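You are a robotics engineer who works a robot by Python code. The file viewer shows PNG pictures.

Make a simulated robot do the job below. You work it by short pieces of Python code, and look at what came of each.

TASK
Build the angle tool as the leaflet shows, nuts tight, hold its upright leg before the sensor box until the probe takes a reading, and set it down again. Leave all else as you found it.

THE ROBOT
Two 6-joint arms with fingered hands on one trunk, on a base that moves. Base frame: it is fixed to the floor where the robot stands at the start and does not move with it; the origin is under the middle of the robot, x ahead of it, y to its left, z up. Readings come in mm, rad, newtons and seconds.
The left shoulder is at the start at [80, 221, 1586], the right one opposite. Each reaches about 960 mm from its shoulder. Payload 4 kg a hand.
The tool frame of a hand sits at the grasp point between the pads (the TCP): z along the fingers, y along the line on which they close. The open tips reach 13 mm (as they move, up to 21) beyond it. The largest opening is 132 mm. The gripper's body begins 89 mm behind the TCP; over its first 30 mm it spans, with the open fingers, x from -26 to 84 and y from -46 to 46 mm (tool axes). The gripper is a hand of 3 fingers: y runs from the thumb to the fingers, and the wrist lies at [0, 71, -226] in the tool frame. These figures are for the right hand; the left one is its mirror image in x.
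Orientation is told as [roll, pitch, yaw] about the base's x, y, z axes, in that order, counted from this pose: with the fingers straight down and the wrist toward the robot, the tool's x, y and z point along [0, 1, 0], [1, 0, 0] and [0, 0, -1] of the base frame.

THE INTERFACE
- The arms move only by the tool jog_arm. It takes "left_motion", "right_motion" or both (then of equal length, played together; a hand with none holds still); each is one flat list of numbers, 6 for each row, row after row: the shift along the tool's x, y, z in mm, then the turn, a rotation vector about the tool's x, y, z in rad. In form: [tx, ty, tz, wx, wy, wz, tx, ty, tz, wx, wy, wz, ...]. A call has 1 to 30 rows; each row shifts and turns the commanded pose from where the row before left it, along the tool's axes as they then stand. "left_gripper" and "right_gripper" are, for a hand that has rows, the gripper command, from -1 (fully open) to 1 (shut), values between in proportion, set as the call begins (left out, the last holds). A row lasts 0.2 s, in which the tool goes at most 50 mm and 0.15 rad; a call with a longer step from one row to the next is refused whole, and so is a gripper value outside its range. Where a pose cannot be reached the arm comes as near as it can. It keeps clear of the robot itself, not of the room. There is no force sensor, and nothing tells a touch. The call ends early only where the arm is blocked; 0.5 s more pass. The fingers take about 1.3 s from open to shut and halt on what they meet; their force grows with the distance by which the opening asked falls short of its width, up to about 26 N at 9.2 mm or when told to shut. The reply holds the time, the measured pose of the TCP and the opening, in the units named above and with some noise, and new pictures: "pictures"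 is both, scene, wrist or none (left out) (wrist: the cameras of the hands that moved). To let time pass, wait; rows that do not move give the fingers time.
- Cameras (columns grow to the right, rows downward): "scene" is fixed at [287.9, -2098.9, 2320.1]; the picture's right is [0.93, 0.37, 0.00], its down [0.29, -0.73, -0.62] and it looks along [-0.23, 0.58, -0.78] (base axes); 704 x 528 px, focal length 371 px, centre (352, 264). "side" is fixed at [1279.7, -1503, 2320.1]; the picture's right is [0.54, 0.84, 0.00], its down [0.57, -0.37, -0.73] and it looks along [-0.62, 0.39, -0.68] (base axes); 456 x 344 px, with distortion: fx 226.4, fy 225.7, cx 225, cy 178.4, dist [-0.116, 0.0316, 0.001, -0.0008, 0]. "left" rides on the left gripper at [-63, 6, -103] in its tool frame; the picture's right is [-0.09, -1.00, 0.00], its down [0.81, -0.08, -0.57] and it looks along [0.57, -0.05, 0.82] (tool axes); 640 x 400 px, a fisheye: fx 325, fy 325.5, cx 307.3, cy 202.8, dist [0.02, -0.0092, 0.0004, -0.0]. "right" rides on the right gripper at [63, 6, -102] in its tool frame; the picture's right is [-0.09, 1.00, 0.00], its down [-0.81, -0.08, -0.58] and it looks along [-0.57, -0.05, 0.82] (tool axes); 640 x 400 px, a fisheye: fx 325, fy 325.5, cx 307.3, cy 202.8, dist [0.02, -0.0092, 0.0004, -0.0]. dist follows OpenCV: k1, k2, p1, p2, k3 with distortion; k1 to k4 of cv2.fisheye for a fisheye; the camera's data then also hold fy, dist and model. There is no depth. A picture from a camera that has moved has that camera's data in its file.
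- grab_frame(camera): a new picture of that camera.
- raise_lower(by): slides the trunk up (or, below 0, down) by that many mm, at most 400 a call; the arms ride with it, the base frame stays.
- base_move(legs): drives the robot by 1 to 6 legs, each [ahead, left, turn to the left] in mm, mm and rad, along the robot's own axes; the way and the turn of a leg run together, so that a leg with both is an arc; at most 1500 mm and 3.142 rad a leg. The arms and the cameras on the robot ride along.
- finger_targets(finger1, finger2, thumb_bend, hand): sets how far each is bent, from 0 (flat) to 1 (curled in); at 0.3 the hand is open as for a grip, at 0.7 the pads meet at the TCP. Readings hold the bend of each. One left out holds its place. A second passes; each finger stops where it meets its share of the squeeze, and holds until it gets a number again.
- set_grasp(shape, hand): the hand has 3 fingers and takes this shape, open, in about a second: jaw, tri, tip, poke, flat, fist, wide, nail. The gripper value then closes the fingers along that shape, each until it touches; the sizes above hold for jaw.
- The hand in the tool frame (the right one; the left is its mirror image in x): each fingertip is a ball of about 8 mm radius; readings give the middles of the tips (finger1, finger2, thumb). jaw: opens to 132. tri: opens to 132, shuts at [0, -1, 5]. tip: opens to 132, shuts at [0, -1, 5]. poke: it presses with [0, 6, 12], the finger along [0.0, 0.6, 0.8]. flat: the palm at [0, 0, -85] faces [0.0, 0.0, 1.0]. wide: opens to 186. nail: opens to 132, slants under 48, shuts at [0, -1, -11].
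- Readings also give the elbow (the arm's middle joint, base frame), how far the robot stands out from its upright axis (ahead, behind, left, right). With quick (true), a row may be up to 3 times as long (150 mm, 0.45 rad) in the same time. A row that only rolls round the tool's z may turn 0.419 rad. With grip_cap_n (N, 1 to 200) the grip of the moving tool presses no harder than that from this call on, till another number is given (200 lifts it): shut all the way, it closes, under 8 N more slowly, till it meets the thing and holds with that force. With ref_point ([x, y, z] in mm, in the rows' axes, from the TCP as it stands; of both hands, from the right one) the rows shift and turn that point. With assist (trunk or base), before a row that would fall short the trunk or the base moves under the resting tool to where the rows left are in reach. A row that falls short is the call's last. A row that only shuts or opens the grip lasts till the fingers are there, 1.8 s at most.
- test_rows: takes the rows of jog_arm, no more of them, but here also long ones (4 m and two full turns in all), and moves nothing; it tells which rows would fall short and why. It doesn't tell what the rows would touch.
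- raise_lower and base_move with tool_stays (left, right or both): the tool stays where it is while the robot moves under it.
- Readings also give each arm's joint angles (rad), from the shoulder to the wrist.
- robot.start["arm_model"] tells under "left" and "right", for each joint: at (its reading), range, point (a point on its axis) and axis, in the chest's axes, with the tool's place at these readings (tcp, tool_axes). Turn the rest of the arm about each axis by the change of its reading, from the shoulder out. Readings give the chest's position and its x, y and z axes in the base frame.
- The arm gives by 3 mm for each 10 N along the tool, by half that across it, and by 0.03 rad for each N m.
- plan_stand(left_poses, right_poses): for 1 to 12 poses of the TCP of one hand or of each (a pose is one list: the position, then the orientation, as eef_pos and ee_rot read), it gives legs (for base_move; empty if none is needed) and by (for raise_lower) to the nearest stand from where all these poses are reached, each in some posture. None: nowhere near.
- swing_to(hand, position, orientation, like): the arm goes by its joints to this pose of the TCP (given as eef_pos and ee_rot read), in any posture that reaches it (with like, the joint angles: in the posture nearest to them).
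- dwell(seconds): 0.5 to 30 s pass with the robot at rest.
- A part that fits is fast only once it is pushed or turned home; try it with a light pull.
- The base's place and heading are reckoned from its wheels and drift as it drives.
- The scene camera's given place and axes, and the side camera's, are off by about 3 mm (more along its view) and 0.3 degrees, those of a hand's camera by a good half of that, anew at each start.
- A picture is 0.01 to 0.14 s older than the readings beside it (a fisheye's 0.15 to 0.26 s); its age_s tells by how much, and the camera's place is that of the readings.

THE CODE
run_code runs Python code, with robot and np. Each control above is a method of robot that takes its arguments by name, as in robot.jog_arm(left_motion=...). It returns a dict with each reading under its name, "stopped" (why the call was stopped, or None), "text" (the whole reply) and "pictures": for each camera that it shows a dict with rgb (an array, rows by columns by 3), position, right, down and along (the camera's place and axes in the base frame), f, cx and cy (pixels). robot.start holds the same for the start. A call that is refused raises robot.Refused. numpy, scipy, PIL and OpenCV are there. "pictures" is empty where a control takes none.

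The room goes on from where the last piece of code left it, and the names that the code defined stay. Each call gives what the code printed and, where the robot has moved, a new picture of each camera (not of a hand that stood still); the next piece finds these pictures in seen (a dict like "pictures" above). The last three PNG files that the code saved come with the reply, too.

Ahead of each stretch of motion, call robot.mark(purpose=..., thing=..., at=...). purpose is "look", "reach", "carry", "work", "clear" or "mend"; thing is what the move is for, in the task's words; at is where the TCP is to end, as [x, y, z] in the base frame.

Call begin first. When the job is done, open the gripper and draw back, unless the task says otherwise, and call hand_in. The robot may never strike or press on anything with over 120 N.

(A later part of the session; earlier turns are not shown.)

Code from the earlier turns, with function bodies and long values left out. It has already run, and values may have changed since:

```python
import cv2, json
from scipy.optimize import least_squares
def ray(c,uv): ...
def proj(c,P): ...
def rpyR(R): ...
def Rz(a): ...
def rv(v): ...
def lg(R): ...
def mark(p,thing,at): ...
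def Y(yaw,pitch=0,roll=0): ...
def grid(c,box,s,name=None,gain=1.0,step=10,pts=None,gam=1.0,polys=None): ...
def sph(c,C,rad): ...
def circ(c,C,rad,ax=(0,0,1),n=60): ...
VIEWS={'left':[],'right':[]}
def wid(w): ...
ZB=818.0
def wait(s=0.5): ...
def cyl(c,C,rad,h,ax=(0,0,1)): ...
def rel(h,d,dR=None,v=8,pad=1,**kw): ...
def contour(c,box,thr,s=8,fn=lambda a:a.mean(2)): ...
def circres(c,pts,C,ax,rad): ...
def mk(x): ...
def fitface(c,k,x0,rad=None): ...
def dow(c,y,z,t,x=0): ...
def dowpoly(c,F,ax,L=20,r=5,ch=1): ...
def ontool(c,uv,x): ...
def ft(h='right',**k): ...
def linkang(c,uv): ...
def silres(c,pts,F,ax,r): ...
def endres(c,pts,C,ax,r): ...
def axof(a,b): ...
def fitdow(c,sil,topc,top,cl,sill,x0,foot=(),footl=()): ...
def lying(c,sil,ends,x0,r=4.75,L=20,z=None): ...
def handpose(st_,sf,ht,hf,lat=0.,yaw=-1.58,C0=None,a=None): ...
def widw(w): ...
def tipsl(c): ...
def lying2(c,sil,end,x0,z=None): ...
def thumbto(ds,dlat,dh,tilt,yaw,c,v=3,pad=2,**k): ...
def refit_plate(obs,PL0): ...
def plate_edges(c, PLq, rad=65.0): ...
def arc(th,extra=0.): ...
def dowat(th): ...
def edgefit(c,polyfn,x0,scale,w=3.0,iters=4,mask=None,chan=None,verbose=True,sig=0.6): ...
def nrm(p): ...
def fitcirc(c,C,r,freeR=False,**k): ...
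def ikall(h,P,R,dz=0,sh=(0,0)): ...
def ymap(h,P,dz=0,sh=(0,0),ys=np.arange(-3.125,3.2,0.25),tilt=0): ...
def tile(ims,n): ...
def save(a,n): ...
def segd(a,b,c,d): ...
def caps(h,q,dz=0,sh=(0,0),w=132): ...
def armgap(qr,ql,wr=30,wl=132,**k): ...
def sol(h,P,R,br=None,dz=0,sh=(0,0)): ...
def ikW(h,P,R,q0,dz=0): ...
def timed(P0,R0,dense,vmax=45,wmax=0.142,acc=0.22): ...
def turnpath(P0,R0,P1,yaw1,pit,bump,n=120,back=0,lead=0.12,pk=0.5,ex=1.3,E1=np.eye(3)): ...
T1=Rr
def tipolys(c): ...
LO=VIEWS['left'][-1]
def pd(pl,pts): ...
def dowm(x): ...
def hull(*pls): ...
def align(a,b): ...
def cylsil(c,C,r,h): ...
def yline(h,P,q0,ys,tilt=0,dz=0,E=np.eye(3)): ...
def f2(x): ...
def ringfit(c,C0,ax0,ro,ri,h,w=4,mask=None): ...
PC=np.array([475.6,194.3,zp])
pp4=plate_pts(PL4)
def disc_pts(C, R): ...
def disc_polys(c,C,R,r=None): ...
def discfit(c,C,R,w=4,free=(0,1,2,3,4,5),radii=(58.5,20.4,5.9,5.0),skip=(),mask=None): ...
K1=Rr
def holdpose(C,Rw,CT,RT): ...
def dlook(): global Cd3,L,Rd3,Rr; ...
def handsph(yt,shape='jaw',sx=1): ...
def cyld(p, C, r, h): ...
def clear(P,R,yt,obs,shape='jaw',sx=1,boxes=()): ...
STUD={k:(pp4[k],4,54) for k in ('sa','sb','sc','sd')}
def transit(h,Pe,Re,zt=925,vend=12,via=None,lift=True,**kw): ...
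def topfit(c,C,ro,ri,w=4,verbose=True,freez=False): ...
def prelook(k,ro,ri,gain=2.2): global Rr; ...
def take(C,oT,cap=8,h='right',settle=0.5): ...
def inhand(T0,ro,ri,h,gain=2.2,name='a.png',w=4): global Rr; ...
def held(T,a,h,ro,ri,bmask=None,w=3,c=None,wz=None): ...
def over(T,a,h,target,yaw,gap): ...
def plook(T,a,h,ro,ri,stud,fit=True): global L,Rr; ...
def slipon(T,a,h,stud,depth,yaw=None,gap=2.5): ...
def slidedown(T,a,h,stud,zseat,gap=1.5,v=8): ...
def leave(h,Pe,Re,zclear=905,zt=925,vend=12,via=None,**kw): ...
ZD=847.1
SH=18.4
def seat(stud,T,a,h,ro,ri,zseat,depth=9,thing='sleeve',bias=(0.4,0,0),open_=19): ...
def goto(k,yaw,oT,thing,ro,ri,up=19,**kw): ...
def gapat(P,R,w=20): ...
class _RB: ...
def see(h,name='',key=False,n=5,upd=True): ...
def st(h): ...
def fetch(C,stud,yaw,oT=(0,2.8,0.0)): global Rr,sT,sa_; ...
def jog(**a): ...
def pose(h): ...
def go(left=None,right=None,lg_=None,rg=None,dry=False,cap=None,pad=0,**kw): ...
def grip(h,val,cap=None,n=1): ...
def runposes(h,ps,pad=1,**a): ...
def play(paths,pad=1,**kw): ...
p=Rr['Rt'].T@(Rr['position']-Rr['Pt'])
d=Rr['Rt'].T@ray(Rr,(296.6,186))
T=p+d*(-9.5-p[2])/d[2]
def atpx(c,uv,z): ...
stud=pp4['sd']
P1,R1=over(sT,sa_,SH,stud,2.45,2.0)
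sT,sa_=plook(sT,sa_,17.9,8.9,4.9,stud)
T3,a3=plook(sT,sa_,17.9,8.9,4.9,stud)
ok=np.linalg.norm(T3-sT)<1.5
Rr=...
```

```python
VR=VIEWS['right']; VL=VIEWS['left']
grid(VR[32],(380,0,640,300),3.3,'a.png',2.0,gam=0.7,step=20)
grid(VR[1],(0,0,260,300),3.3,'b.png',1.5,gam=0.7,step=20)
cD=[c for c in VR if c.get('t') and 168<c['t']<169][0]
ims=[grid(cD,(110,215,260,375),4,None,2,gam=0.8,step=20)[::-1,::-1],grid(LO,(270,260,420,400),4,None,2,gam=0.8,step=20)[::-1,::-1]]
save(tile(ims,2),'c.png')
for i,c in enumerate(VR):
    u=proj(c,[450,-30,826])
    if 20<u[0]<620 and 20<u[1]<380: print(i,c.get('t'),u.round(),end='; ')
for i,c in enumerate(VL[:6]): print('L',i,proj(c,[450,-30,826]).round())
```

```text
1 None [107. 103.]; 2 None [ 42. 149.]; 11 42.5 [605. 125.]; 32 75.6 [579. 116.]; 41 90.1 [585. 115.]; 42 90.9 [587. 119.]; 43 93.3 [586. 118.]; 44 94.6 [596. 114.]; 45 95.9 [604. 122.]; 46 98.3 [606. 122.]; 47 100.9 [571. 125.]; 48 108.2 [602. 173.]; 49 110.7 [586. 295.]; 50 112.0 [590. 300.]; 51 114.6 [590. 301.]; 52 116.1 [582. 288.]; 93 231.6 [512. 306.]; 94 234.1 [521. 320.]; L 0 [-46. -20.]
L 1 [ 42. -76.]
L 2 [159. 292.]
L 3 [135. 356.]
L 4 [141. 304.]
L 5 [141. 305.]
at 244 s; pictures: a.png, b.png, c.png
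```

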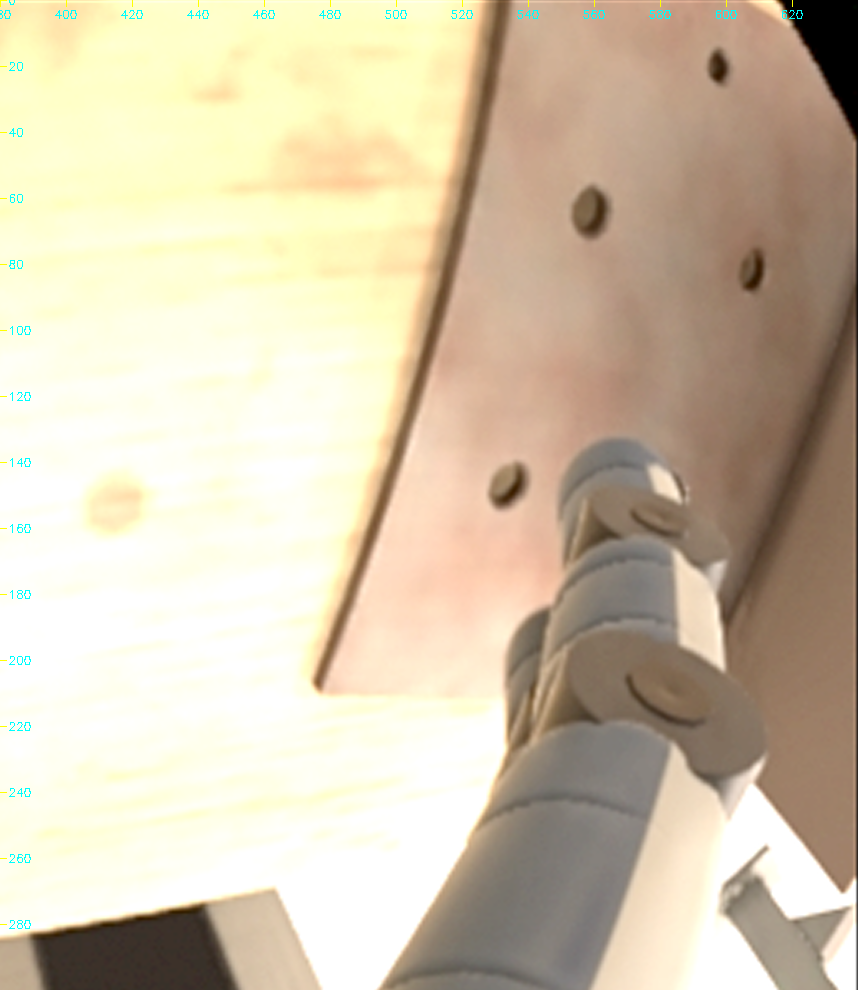

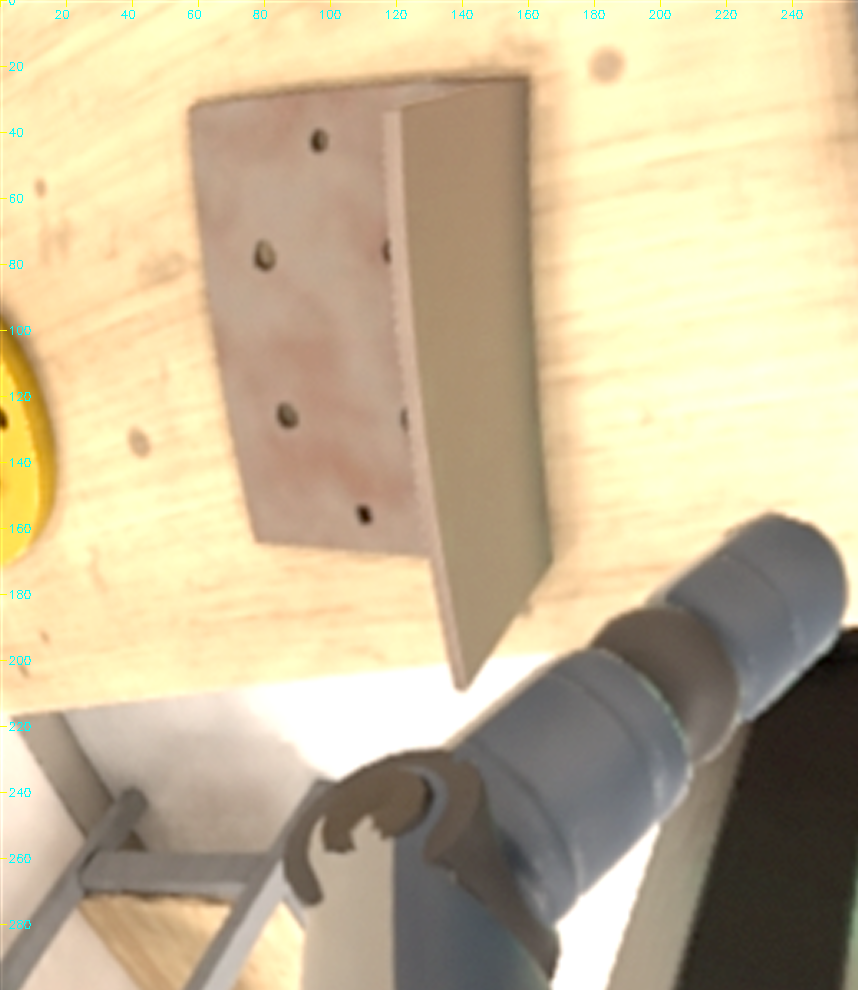

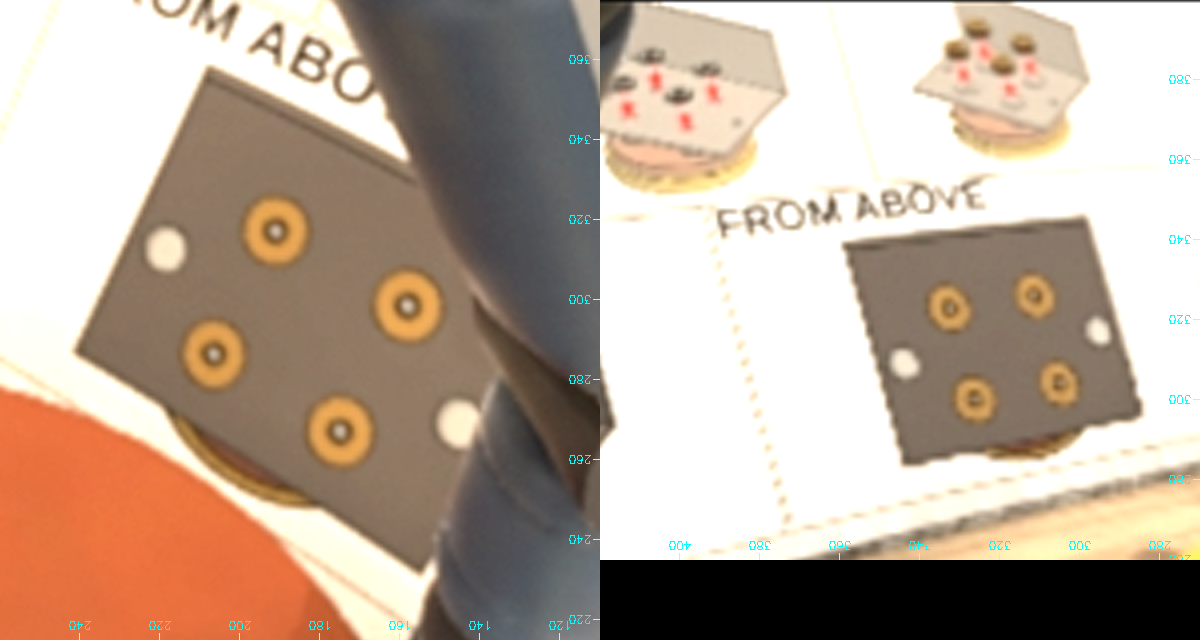

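```python
ims=[grid(K1,(530,50,640,240),4.5,None,2.4,gam=0.7,step=20),grid(VR[41],(480,0,640,240),3.6,None,2.4,gam=0.7,step=20),grid(VR[93],(500,220,640,350),4.5,None,2.4,gam=0.7,step=20)]
save(tile(ims,3),'a.png')
ims=[grid(VR[2],(0,20,140,260),3.6,None,1.6,gam=0.7,step=20),grid(T1,(530,40,640,300),3.3,None,2.2,gam=0.7,step=20),grid(VR[-1],(0,0,120,120),4,None,2.2,gam=0.7,step=20)]
save(tile(ims,3),'b.png')
```

```text
at 244 s; pictures: a.png, b.png
```

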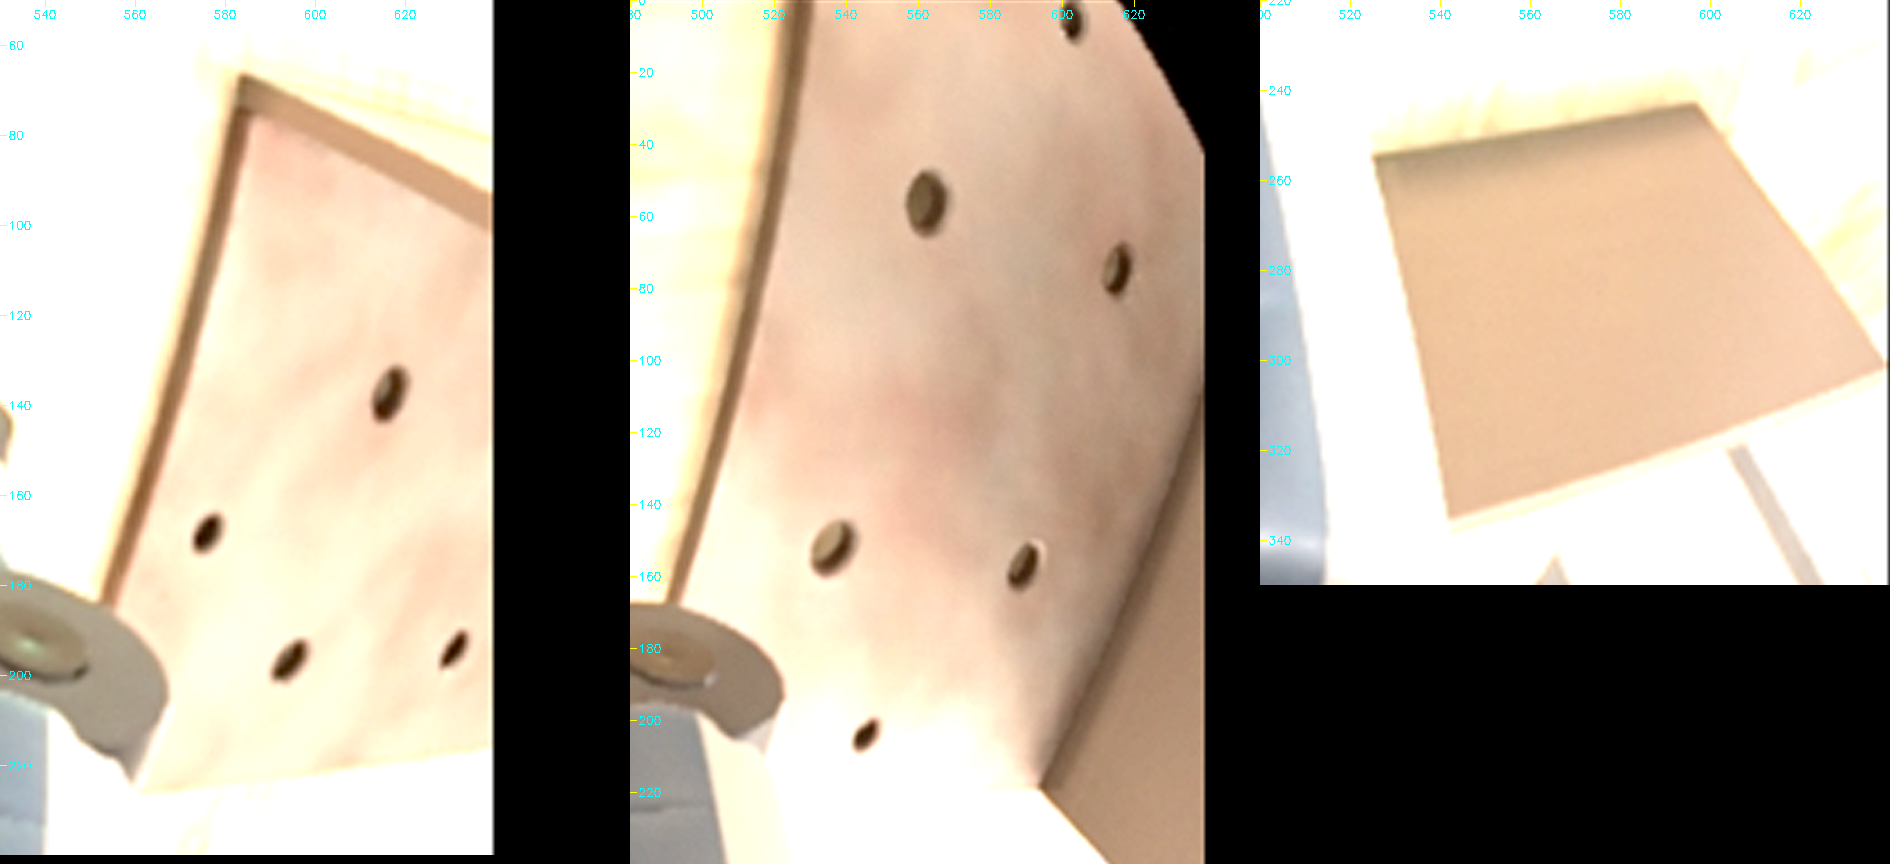

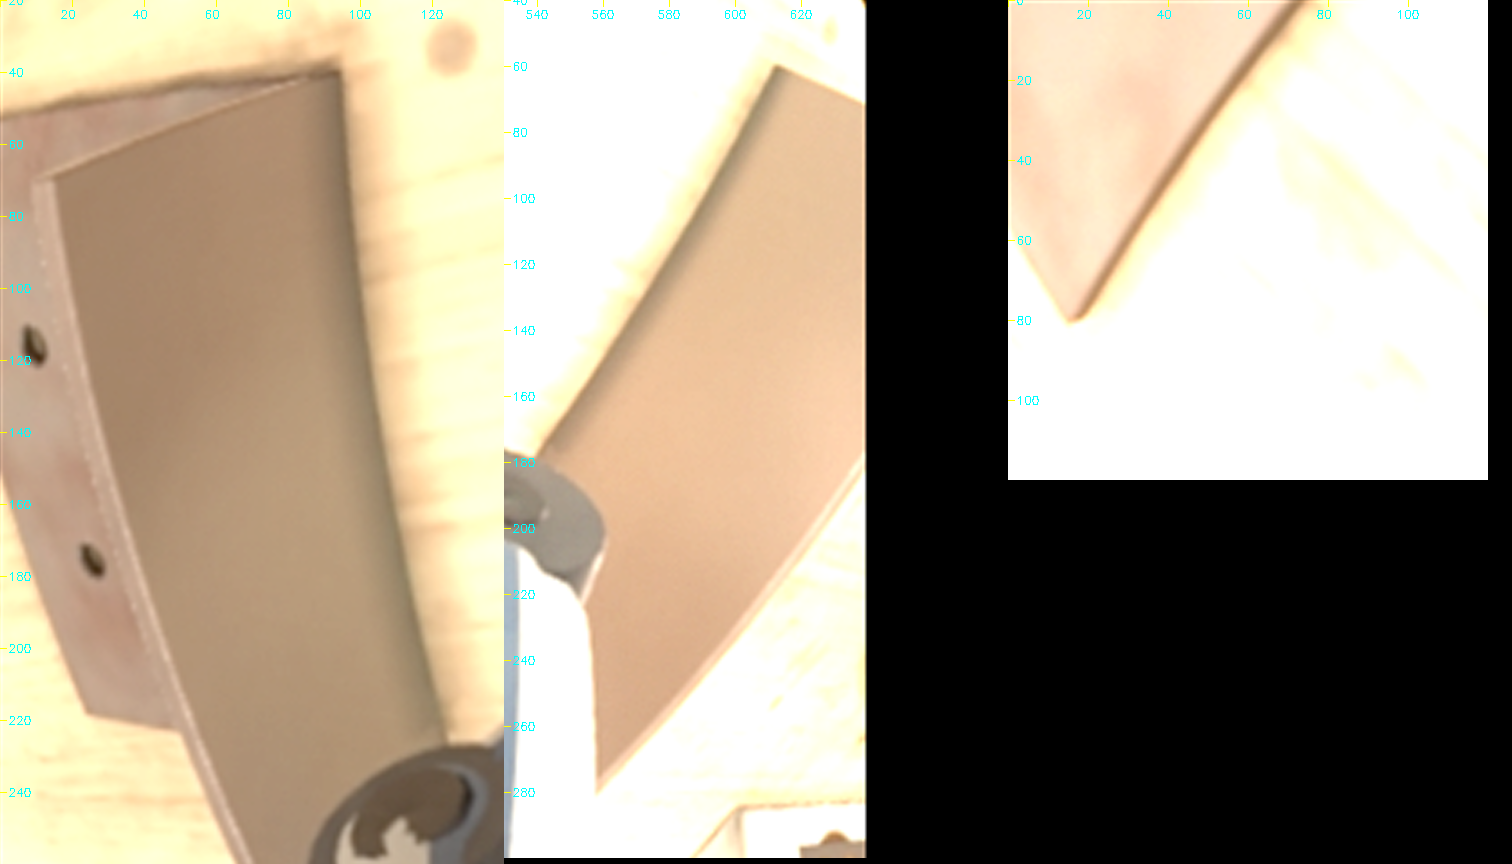

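```python
def brk_local(d):
    Lh,e1,e2,t,H,p,px,a,b=d
    return dict(f_far=(-e1,Lh,0),f_near=(-e1,-Lh,0),fb_far=(-e1,Lh,-t),i_far=(e2,Lh,0),i_near=(e2,-Lh,0),o_far=(e2+t,Lh,-t),o_near=(e2+t,-Lh,-t),
      to_far=(e2+t,Lh,H),to_near=(e2+t,-Lh,H),ti_far=(e2,Lh,H),ti_near=(e2,-Lh,H),p_far=(px,p,0),p_near=(px,-p,0),hf_far=(-a,b,0),hf_near=(-a,-b,0),hl_far=(a,b,0),hl_near=(a,-b,0))
OB=[(VR[1],'p_far',(96.5,42.3)),(VR[1],'hf_far',(80,77.3)),(VR[1],'hf_near',(87,125.5)),(VR[1],'p_near',(110,155.5)),(VR[1],'f_far',(57.5,32)),(VR[1],'f_near',(77,164)),(VR[1],'o_far',(160,23.5)),(VR[1],'o_near',(167.5,169.5)),(VR[1],'to_far',(121.5,33)),(VR[1],'ti_far',(116.3,34)),(VR[1],'to_near',(141.5,208)),
(VR[32],'p_far',(597.5,20)),(VR[32],'hf_far',(558.5,64)),(VR[32],'hl_far',(607.7,81.5)),(VR[32],'hf_near',(533.5,146.7)),(VR[32],'f_near',(477.5,209.7)),
(K1,'o_far',(583.7,66.3)),(K1,'i_far',(586.3,75.5)),(K1,'hl_far',(616.8,137.3)),(K1,'p_far',(576.2,168.3)),(K1,'hf_far',(594.5,196.7)),(K1,'hf_near',(630.7,194.2)),(K1,'f_far',(561.5,226.3)),
(VR[41],'hf_far',(562.3,56.3)),(VR[41],'hl_far',(615.3,75)),(VR[41],'hf_near',(536.3,152)),(VR[41],'hl_near',(589.2,157)),(VR[41],'p_near',(545.5,204)),(VR[41],'i_near',(594,219)),
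(VR[93],'o_far',(525,254.3)),(VR[93],'o_near',(597,243)),(VR[93],'to_far',(542,335.3)),(VR[2],'o_far',(94.5,38.7)),(VR[2],'to_far',(15,69.5)),(VR[2],'ti_far',(8.7,70.3)),(VR[2],'hf_far',(9.5,116)),(VR[2],'hf_near',(25.7,175.5)),(VR[2],'f_near',(23.7,218)),(T1,'o_near',(612.5,59.5)),(T1,'to_far',(558.5,277))]
def fb(x):
    d=x[3:]; lo=brk_local(d); R=Rz(x[2]); C=np.array([x[0],x[1],ZB+d[3]])
    return np.concatenate([proj(c,C+R@np.array(lo[k],float))-uv for c,k,uv in OB])
s=least_squares(fb,[450,-20,-1.6,85,55,70,4,68,70,0,25.9,27.9],loss='soft_l1'); print(s.x.round(2),np.abs(s.fun).max(),np.sqrt(np.mean(s.fun**2)))
BD=s.x[3:]; BC=np.array([s.x[0],s.x[1],ZB+BD[3]]); BR=Rz(s.x[2])
print({k:(BC+BR@np.array(v,float)).round(1) for k,v in brk_local(BD).items()})
print(proj(VR[-1],BC+BR@np.array(brk_local(BD)['f_far'],float)))
```

```text
[452.53 -24.35  -1.82  78.75  52.08  65.5    4.61  68.05  63.96   0.09  25.79  27.91] 72.85334181827659 10.745404020470483
{'f_far': array([541.8,   6.4, 825.8]), 'f_near': array([389.3,  45.7, 825.8]), 'fb_far': array([541.8,   6.4, 821.2]), 'i_far': array([ 512.5, -107.4,  825.8]), 'i_near': array([359.9, -68.1, 825.8]), 'o_far': array([ 511.3, -111.9,  821.2]), 'o_near': array([358.8, -72.6, 821.2]), 'to_far': array([ 511.3, -111.9,  893.8]), 'to_near': array([358.8, -72.6, 893.8]), 'ti_far': array([ 512.5, -107.4,  893.8]), 'ti_near': array([359.9, -68.1, 893.8]), 'p_far': array([514.4, -40.4, 825.8]), 'p_near': array([390.6,  -8.5, 825.8]), 'hf_far': array([486. ,  -6.3, 825.8]), 'hf_near': array([431.9,   7.6, 825.8]), 'hl_far': array([473.1, -56.3, 825.8]), 'hl_near': array([419.1, -42.4, 825.8])}
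[13.706 79.441]
at 244 s; pictures: none, as the robot has not moved
```

```python
r_=np.abs(fb(s.x)).reshape(-1,2).max(1); print([(OB[i][1],round(r_[i],1)) for i in np.argsort(-r_)[:5]])
OB=[o for o,e in zip(OB,r_) if e<4]
s=least_squares(fb,s.x,loss='soft_l1'); print(s.x.round(2),np.sqrt(np.mean(s.fun**2)))
BD=s.x[3:]; BC=np.array([s.x[0],s.x[1],ZB+BD[3]]); BR=Rz(s.x[2])
Lh,e1,e2,bt,bH=BD[:5]
def brk_boxes(C,R): return {'flat':(C+R@np.array([(e2+bt-e1)/2,0,-bt/2]),R,np.array([(e2+bt+e1)/2,Lh,bt/2])),'leg':(C+R@np.array([e2+bt/2,0,bH/2]),R,np.array([bt/2,Lh,bH/2]))}
def brk_grip(C,R,al=0.4,hc=17):
    yaw=np.arctan2(-R[1,0],-R[0,0]); Rh=Y(yaw)@rv([-al,0,0]); return C+R@np.array([e2+bt/2,0,hc])-Rh@np.array([0,-0.5,4.3]),Rh
ZF=ZD+SH+bt
Pk,Rk=brk_grip(BC,BR); Pp_,Rp_=brk_grip(np.r_[PC[:2],ZF],Rz(-0.105))
print(Pk,rpyR(Rk),Pp_,rpyR(Rp_),Rk[:,2])
bench={'bench':(np.array([500,0,ZB-50]),np.eye(3),np.array([400,900,50.]))}
print(clear(Pk,Rk,18.5,{},boxes=brk_boxes(BC,BR)),clear(Pk,Rk,18.5,{},boxes=bench),clear(Pp_,Rp_,18.5,STUD))
for dz in (0,-40,-80):
    out=[]
    for P,R,q0 in ((Pk,Rk,[-0.3,0,0,2,-0.3,-1.3,-1.6]),(Pk+[0,0,100],Rk,[-0.3,0,0,2,-0.3,-1.3,-1.6]),(Pp_,Rp_,[-0.7,0.6,0,0.9,-0.3,-1.3,-2.2]),(Pp_+[0,0,50],Rp_,[-0.7,0.6,0,0.9,-0.3,-1.3,-2.2])):
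        q,e,m=ikW('right',P,R,q0,dz); out.append((q.round(2).tolist(),round(e,3),round(m,2)))
    print(dz,*out,sep='\n  ')
```

```text
[('o_far', np.float64(72.9)), ('to_far', np.float64(55.7)), ('f_far', np.float64(22.8)), ('to_far', np.float64(7.4)), ('o_far', np.float64(1.9))]
[452.6  -24.4   -1.82  78.98  52.8   65.52   4.59  68.45  63.95   0.12  25.81  27.9 ] 0.42012732741865166
[435.509 -91.27  846.9  ] [ 0.    -0.4    1.321] [544.243 187.066 891.24 ] [ 0.    -0.4    3.037] [ 0.096  0.377 -0.921]
(6.902259280746861, 'leg') (4.962541428881241, 'bench') (18.183140831850277, 'sc')
0
  ([-0.31, -0.03, 0.0, 1.85, -0.27, -1.97, -1.11], np.float64(0.0), np.float64(0.04))
  ([-0.3, 0.05, 0.0, 2.06, -0.33, -2.25, -1.21], np.float64(0.0), np.float64(-0.24))
  ([-0.7, 0.8, 0.0, 0.73, -0.22, -1.33, -2.31], np.float64(0.0), np.float64(0.68))
  ([-0.7, 0.79, 0.0, 0.9, -0.21, -1.48, -2.35], np.float64(0.0), np.float64(0.52))
-40
  ([-0.3, -0.01, 0.0, 1.94, -0.29, -2.08, -1.14], np.float64(0.0), np.float64(-0.07))
  ([-0.3, 0.1, 0.0, 2.13, -0.36, -2.36, -1.26], np.float64(0.0), np.float64(-0.35))
  ([-0.7, 0.79, 0.0, 0.87, -0.21, -1.45, -2.34], np.float64(0.0), np.float64(0.55))
  ([-0.7, 0.8, 0.0, 1.0, -0.21, -1.59, -2.37], np.float64(0.0), np.float64(0.42))
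-80
  ([-0.3, 0.03, 0.0, 2.03, -0.31, -2.19, -1.19], np.float64(0.0), np.float64(-0.18))
  ([-0.3, 0.17, 0.0, 2.19, -0.41, -2.47, -1.33], np.float64(0.0), np.float64(-0.47))
  ([-0.7, 0.79, 0.0, 0.98, -0.21, -1.56, -2.36], np.float64(0.0), np.float64(0.44))
  ([-0.7, 0.82, 0.0, 1.07, -0.21, -1.68, -2.39], np.float64(0.0), np.float64(0.32))
at 244 s; pictures: none, as the robot has not moved
```

```python
def brk_grip(C,R,al=0.4,be=0.3,hc=19,yo=0):
    yaw=np.arctan2(-R[1,0],-R[0,0]); Rh=Y(yaw)@rv([0,-be,0])@rv([-al,0,0]); return C+R@np.array([e2+bt/2,yo,hc])-Rh@np.array([0,-0.5,4.3]),Rh
for be in (0.25,0.35,0.45):
    Pk,Rk=brk_grip(BC,BR,be=be); Pp_,Rp_=brk_grip(np.r_[PC[:2],ZF],Rz(-0.105),be=be)
    print('be',be,Rk[:,2],clear(Pk,Rk,18.5,{},boxes=brk_boxes(BC,BR)),clear(Pk,Rk,8.5,{},boxes={'flat':brk_boxes(BC,BR)['flat']}),clear(Pk,Rk,18.5,{},boxes=bench),clear(Pp_,Rp_,18.5,STUD))
    for P,R,q0 in ((Pk,Rk,[-0.3,0,0,2,-0.3,-1.3,-1.6]),(Pk+[0,0,80],Rk,[-0.3,0,0,2,-0.3,-1.3,-1.6]),(Pp_,Rp_,[-0.7,0.6,0,0.9,-0.3,-1.3,-2.2]),(Pp_+[0,0,50],Rp_,[-0.7,0.6,0,0.9,-0.3,-1.3,-2.2])):
        q,e,m=ikW('right',P,R,q0); print('   ',q.round(2).tolist(),round(e,3),round(m,2))
```

```text
be 0.25 [ 0.317  0.321 -0.892] (6.902259280746865, 'leg') (6.329655375312578, 'flat') (6.452379243300743, 'bench') (16.738192447399168, 'sc')
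    [-0.4, -0.16, 0.0, 1.96, -0.39, -1.78, -0.97] 0.0 0.23
    [-0.4, -0.1, 0.0, 2.15, -0.43, -2.0, -1.07] 0.0 0.01
    [-0.63, 0.63, 0.0, 1.03, -0.02, -1.27, -2.37] 0.0 0.63
    [-0.63, 0.64, 0.0, 1.16, -0.02, -1.41, -2.37] 0.0 0.6
be 0.35 [ 0.402  0.299 -0.865] (6.9022592807468754, 'leg') (6.292041132312153, 'flat') (6.52598521309385, 'bench') (15.5919398972873, 'sc')
    [-0.45, -0.21, 0.0, 1.99, -0.45, -1.7, -0.9] 0.0 0.31
    [-0.45, -0.16, 0.0, 2.18, -0.48, -1.91, -1.01] 0.0 0.09
    [-0.6, 0.58, 0.0, 1.1, 0.07, -1.22, -2.4] 0.0 0.61
    [-0.6, 0.59, 0.0, 1.22, 0.06, -1.36, -2.39] 0.0 0.62
be 0.45 [ 0.485  0.278 -0.829] (6.902259280746872, 'leg') (6.292748644771314, 'flat') (6.758051390061087, 'bench') (14.32746589578342, 'sc')
    [-0.5, -0.26, 0.0, 2.0, -0.52, -1.62, -0.82] 0.0 0.39
    [-0.5, -0.21, 0.0, 2.2, -0.54, -1.83, -0.94] 0.0 0.18
    [-0.57, 0.53, 0.0, 1.15, 0.16, -1.17, -2.43] 0.0 0.58
    [-0.57, 0.54, 0.0, 1.27, 0.15, -1.3, -2.4] 0.0 0.6
at 244 s; pictures: none, as the robot has not moved
```

```python
AL,BE,HC=0.38,0.35,17
Pk,Rk=brk_grip(BC,BR,AL,BE,HC)
P,R=pose('right')
w=[(np.r_[P[:2],920],R,18,16),(Pk+[0,0,76],Rk,35,8),(Pk+[0,0,64],Rk,10)]
go(right=w,dry=True)
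mark('reach','angle bracket',Pk)
go(right=w,pad=2,rg=wid(22),cap=200)
Rr=see('right','BK',key=True); L=see('left')
def brk_polys(c,C,R,holes=True):
    lo={k:C+R@np.array(v,float) for k,v in brk_local(BD).items()}
    def ln(a,b): return proj(c,np.linspace(lo[a],lo[b],25))
    out=[ln(*e) for e in (('f_far','f_near'),('f_far','i_far'),('f_near','i_near'),('i_far','i_near'),('ti_far','ti_near'),('to_far','to_near'),('ti_far','i_far'),('ti_near','i_near'),('to_near','o_near'),('to_far','o_far'),('o_far','o_near'))]
    return out+[circ(c,lo[k],4.7 if k[0]=='h' else 4.2,R[:,2]) for k in lo if k[0] in 'hp']
grid(Rr,(0,0,640,400),2,'a.png',1.6,gam=0.7,polys=brk_polys(Rr,BC,BR),step=50)
grid(L,(130,180,300,330),5,'b.png',1.6,gam=0.7,polys=[(circ(L,pp4[k_],3),(0,255,255)) for k_ in STUD])
```

```text
right 14 {'margin': np.float64(0.03), 'err': np.float64(0.0), 'dq': np.float64(0.13), 'q': array([-0.46, -0.17,  0.  ,  2.14, -0.49, -1.88, -0.98])}
right t 247.3 P [433.2 -91.4 910.8] e [-0.9 -0.6  0.2] rpy [-0.371 -0.351  1.46 ] w 25.1 stopped None
loc BK 150 rms 0.36 Pt [434.53 -91.94 911.89] d [ 1.53 -0.86  1.04] rpy [-0.373 -0.35   1.461]
   err vs cmd [ 0.39 -1.1   1.23] [-0.005  0.002  0.005]
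loc  398 rms 0.23 Pt [409.43 351.14 886.4 ] d [-0.78 -0.03  0.05] rpy [ 0.351 -0.001 -2.306]
at 247 s; pictures: scene, right, side, a.png, b.png
```

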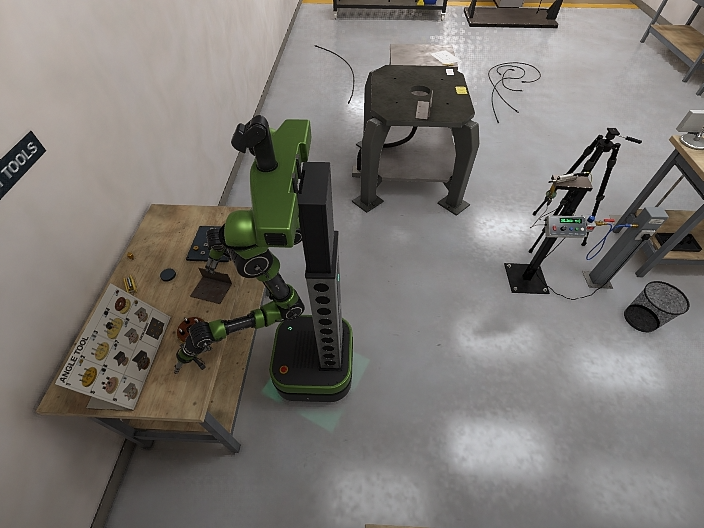

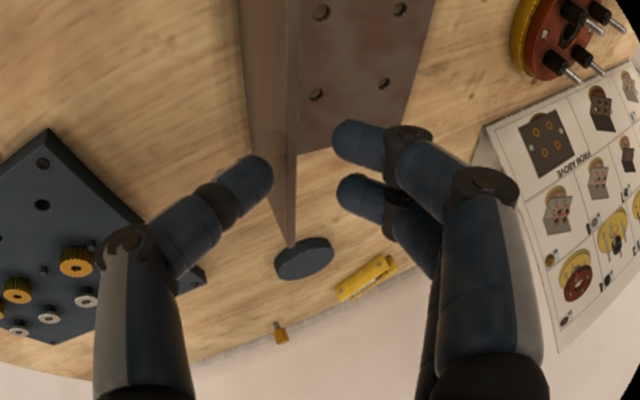

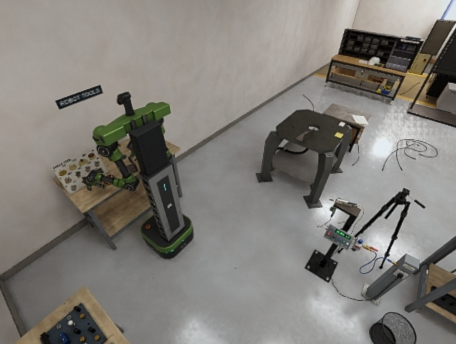

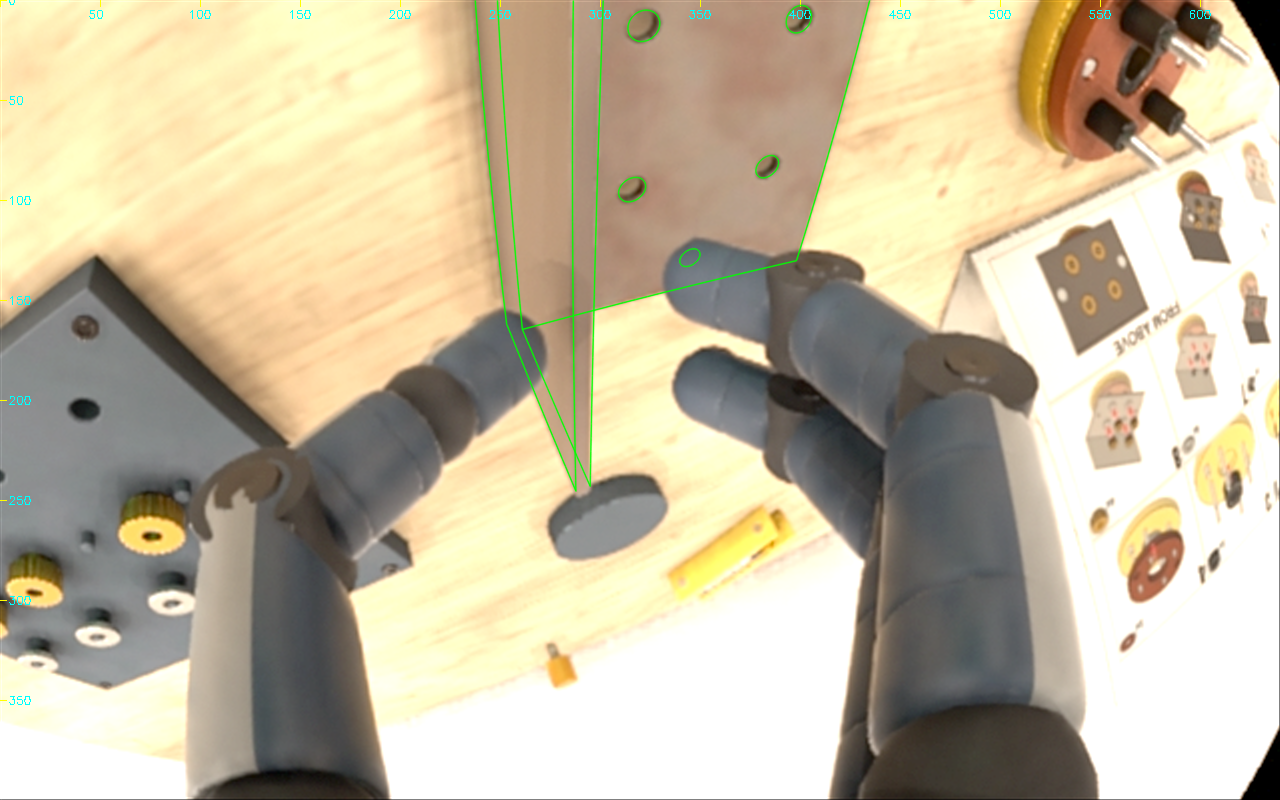

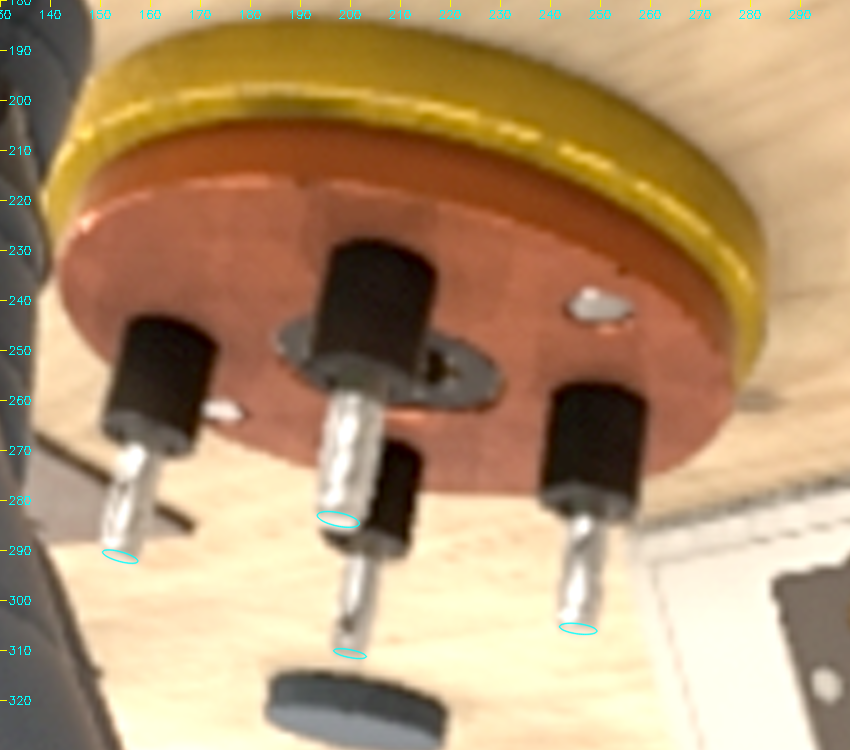

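```python
def handmask(c,grow=2.0,shape='jaw'):
    m=np.zeros(c['rgb'].shape[:2],np.uint8); sx=1 if c['hand']=='right' else -1
    for j,t in enumerate(c['tips']):
        s=handsph(abs(t[1])-(1 if j==2 else 0),shape,sx); n=len(s)//3
        for p in s[j*n:(j+1)*n]:
            W_=c['Pt']+c['Rt']@p[:3]
            if (W_-c['position'])@c['along']>15: cv2.fillConvexPoly(m,np.round(sph(c,W_,p[3]+grow)).astype(np.int32),1)
    return m
def brkfit(c,C,R,w=5,free=(0,1,2,3,4,5),edges=(('f_far','f_near'),('f_far','i_far'),('ti_far','ti_near'),('to_far','to_near'),('o_far','o_near'),('to_far','o_far')),mask=None,rh=4.6,holes=None,iters=6):
    free=list(free); hm=handmask(c) if mask is None else mask; lo0=brk_local(BD)
    def mk(x):
        v=np.zeros(6); v[free]=x; return C+v[:3],rv(v[3:])@R
    def pf(x):
        C_,R_=mk(x); lo={k:C_+R_@np.array(v,float) for k,v in lo0.items()}
        pl=[proj(c,np.linspace(lo[a],lo[b],40)) for a,b in edges]+[circ(c,lo[k],rh if k[0]=='h' else 4.2,R_[:,2],30) for k in (holes if holes is not None else [k for k in lo if k[0] in 'hp'])]
        return np.vstack(pl),np.vstack([nrm(q) for q in pl])
    def m(q):
        ok=(q[:,1]>2)&(q[:,1]<397)&(q[:,0]>2)&(q[:,0]<637); qi=np.clip(np.round(q).astype(int),0,[639,399]); return ok*(1-hm[qi[:,1],qi[:,0]])
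    x=edgefit(c,pf,np.zeros(len(free)),np.array([1,1,1,.02,.02,.02])[free],w=w,mask=m,iters=iters); return mk(x)
go(right=[(Pk,Rk,13)],pad=1)
grip('right',1,cap=200,n=1); wait(0.5)
Rr=see('right'); print(Rr['tips'])
Cb,Rb2=brkfit(Rr,BC,BR); print(Cb-BC,lg(Rb2@BR.T))
grid(Rr,(120,0,560,330),2.8,'a.png',1.8,gam=0.7,polys=brk_polys(Rr,Cb,Rb2),step=50)
```

```text
right t 249.7 P [433.5 -88.5 845.7] e [-0.7  2.4 -0.9] rpy [-0.377 -0.356  1.464] w 25.1 stopped None
right t 252.1 P [434.1 -89.6 846. ] e [-0.   1.2 -0.6] rpy [-0.374 -0.354  1.461] w 5.0 stopped None
[[12.8, 5.3, 5.4], [-11.4, 5.5, 4.1], [-0.2, -11.3, 2.0]]
Traceback (most recent call last):
  File "code151", line 22, in see
    c=locate(view(h,n),key,name)
  File "code24", line 32, in locate
    c['name']=name; prep(c)
                    ~~~~^^^
  File "code24", line 7, in prep
    m=cv2.remap(handmask(c),uv[...,0],uv[...,1],cv2.INTER_NEAREST)
                ~~~~~~~~^^^
  File "code163", line 6, in handmask
    W_=c['Pt']+c['Rt']@p[:3]
       ~^^^^^^
KeyError: 'Pt'
at 253 s; pictures: scene, right, side
```

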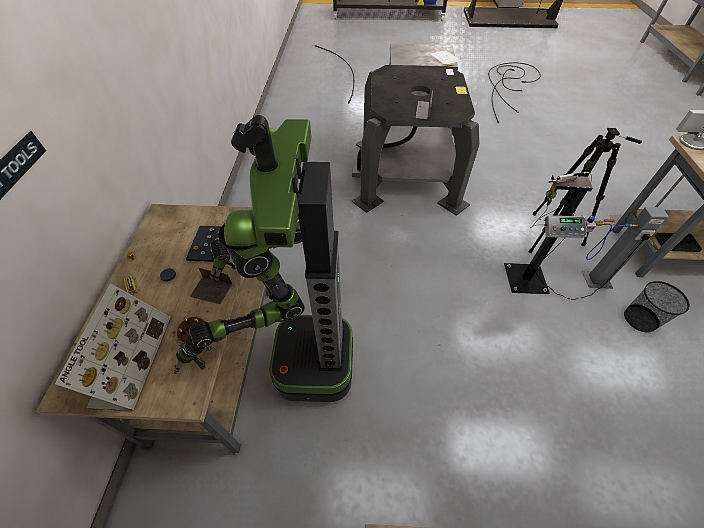

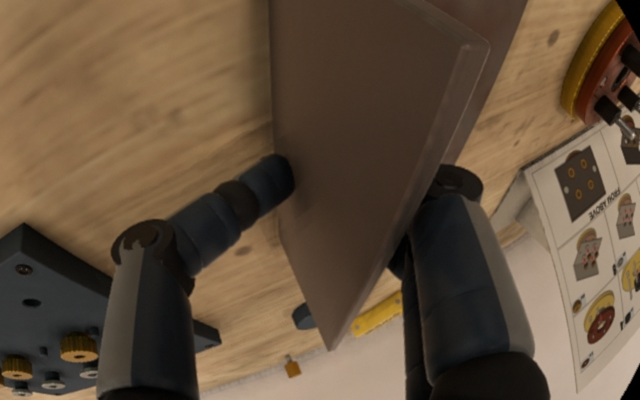

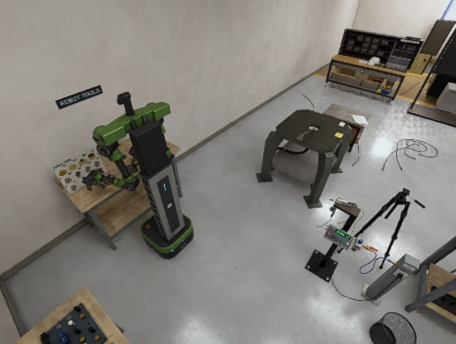

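```python
import linecache,re
fingmask=handmask
found=None
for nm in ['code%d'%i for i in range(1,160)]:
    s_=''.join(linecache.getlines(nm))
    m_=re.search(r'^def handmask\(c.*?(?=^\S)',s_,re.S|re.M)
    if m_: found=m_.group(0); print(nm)
print(found); exec(found,globals())
```

```text
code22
at 253 s; pictures: none, as the robot has not moved
```

```python
def legmask(c):
    m=np.zeros((400,640),np.uint8); s=handsph(9,'jaw'); n=len(s)//3
    for p in s[2*n:]:
        W_=c['Pt']+c['Rt']@p[:3]
        if (W_-c['position'])@c['along']>15: cv2.fillConvexPoly(m,np.round(sph(c,W_,p[3]+1.5)).astype(np.int32),1)
    return m
LEGE=(('ti_far','ti_near'),('to_far','to_near'),('o_far','o_near'),('to_far','o_far'),('to_near','o_near'),('f_far','f_near'))
def legfit(c,C,R,w=5,free=(0,1,2,3,4,5)):
    m=legmask(c); m[150:,455:]=1
    lo={k:C+R@np.array(v,float) for k,v in brk_local(BD).items()}
    return brkfit(c,C,R,w=w,free=free,edges=LEGE,mask=m,holes=[])
Rr=see('right',upd=False); print(Rr['tips'])
Cb,Rb2=legfit(Rr,BC,BR); print(Cb-BC,lg(Rb2@BR.T))
a=grid(Rr,(220,0,560,370),2.2,None,2.2,gam=0.7,polys=brk_polys(Rr,Cb,Rb2),step=50)
BT_,BRT=Rr['Rt'].T@(Cb-Rr['Pt']),Rr['Rt'].T@Rb2
mark('carry','angle bracket',brk_grip(np.r_[PC[:2],ZF],Rz(-0.105),AL,BE,HC)[0])
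rel('right',[0,0,10],v=3,pad=2)
Rr=see('right',upd=False); print(Rr['tips'])
Cb1,Rb1=Rr['Pt']+Rr['Rt']@BT_,Rr['Rt']@BRT
b=grid(Rr,(220,0,560,370),2.2,None,2.2,gam=0.7,polys=brk_polys(Rr,Cb1,Rb1),step=50)
save(tile([a,b],2),'a.png')
```

```text
loc  259 rms 0.29 Pt [434.86 -89.29 846.41] d [ 1.23 -0.02  0.23] rpy [-0.375 -0.352  1.46 ]
[[ 12.8   5.3   5.4]
 [-11.4   5.5   4.1]
 [ -0.2 -11.3   2. ]]
edgefit [-0.4  -0.87  1.14 -0.    0.    0.  ] rms 0.15
[-0.397 -0.875  1.142] [-0.004  0.001  0.001]
right t 253.9 P [433.6 -88.3 855.5] e [-0.6  2.5 -1.2] rpy [-0.374 -0.351  1.461] w 4.2 stopped None
loc  226 rms 0.30 Pt [434.61 -87.66 854.92] d [ 1.38 -0.18 -1.01] rpy [-0.374 -0.351  1.46 ]
[[ 12.8   5.3   5.4]
 [-11.6   5.6   4.6]
 [ -0.2 -11.3   2. ]]
at 254 s; pictures: scene, right, side, a.png
```

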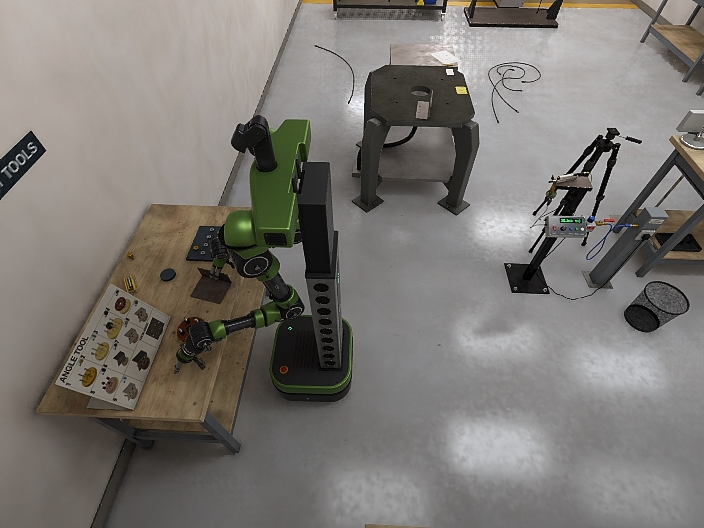

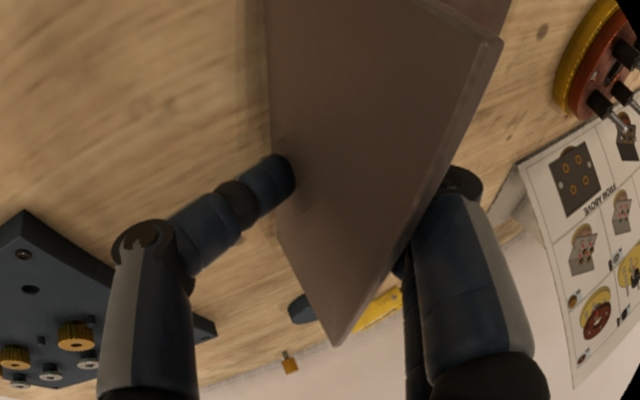

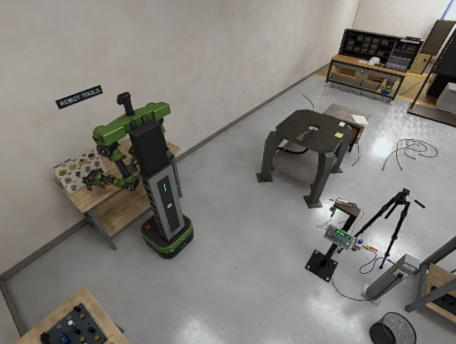

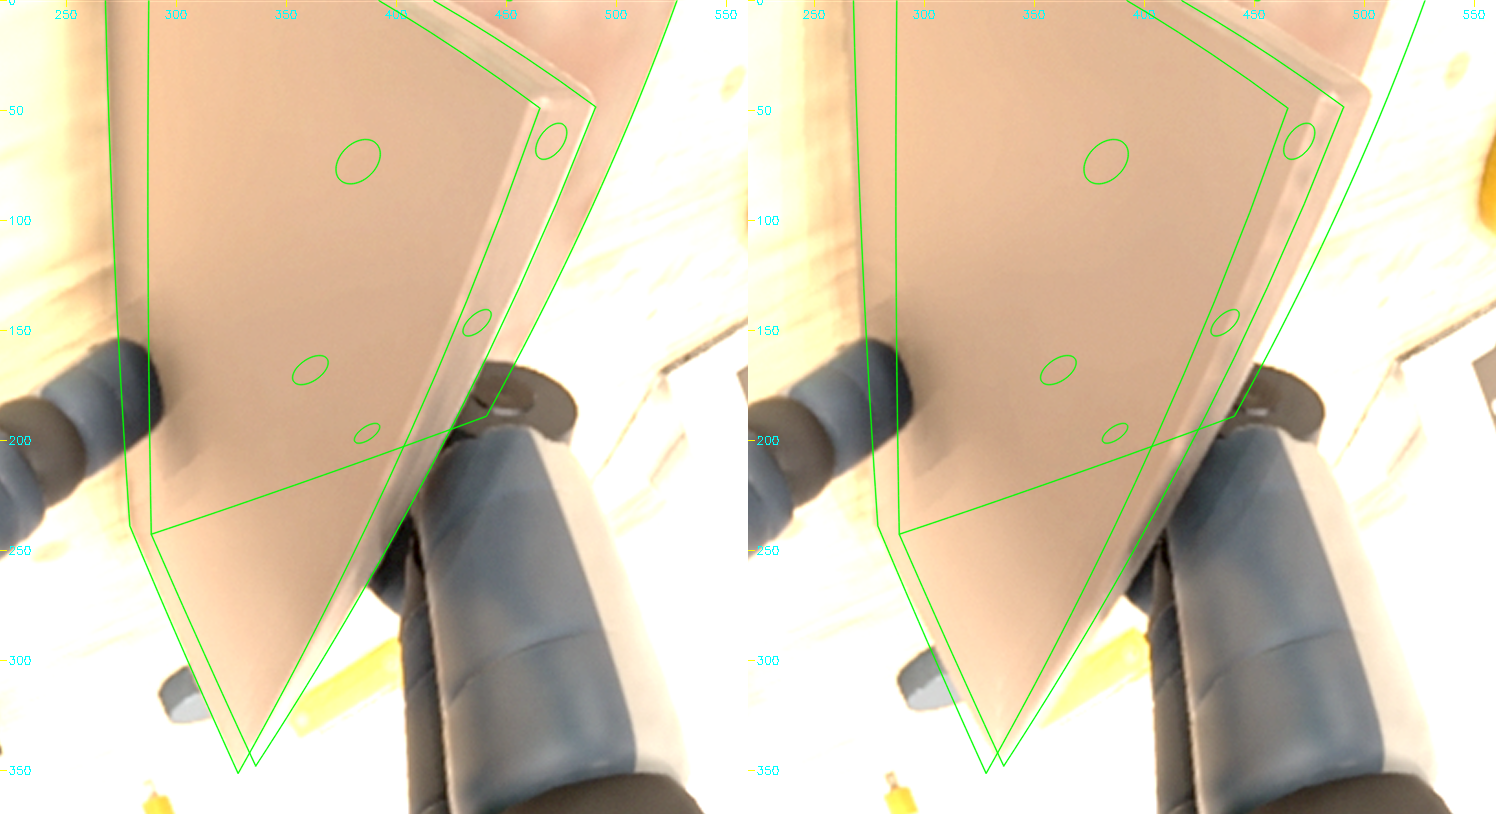

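```python
BD[0]=79.6; Lh=79.6
def rot_about_pinch(c,C,R,ang):
    pc=c['Pt']+c['Rt']@np.array([0,-2.5,4.]); dR=rv(R[:,1]*ang); return pc+dR@(C-pc),dR@R
def brk_report(C,R):
    lo={k:C+R@np.array(v,float) for k,v in brk_local(BD).items()}
    print('C',C.round(1),'rot',lg(R@Rz(np.arctan2(R[1,0],R[0,0])).T).round(3),'tilt x,y',R[2,0].round(3),R[2,1].round(3),'yaw',np.arctan2(R[1,0],R[0,0]).round(3),'z free',(lo['f_far'][2]-bt).round(1),(lo['f_near'][2]-bt).round(1),'z leg',lo['o_far'][2].round(1),lo['o_near'][2].round(1))
Cb1,Rb1=rot_about_pinch(Rr,Rr['Pt']+Rr['Rt']@BT_,Rr['Rt']@BRT,-0.06)
Cb1,Rb1=legfit(Rr,Cb1,Rb1,w=7); brk_report(Cb1,Rb1)
grid(Rr,(220,0,560,370),2.6,'a.png',2.2,gam=0.7,polys=brk_polys(Rr,Cb1,Rb1),step=50); print(Rr['Rt'].T@(Cb1-Rr['Pt'])-BT_)
```

```text
edgefit [-2.75  0.6   2.82  0.03 -0.    0.01] rms 0.35
C [448.9 -24.1 834.1] rot [-0.036  0.014 -0.   ] tilt x,y 0.039 -0.005 yaw -1.81 z free 827.1 827.9 z leg 831.8 832.7
[ 3.057 -1.092 -0.281]
at 254 s; pictures: a.png
```

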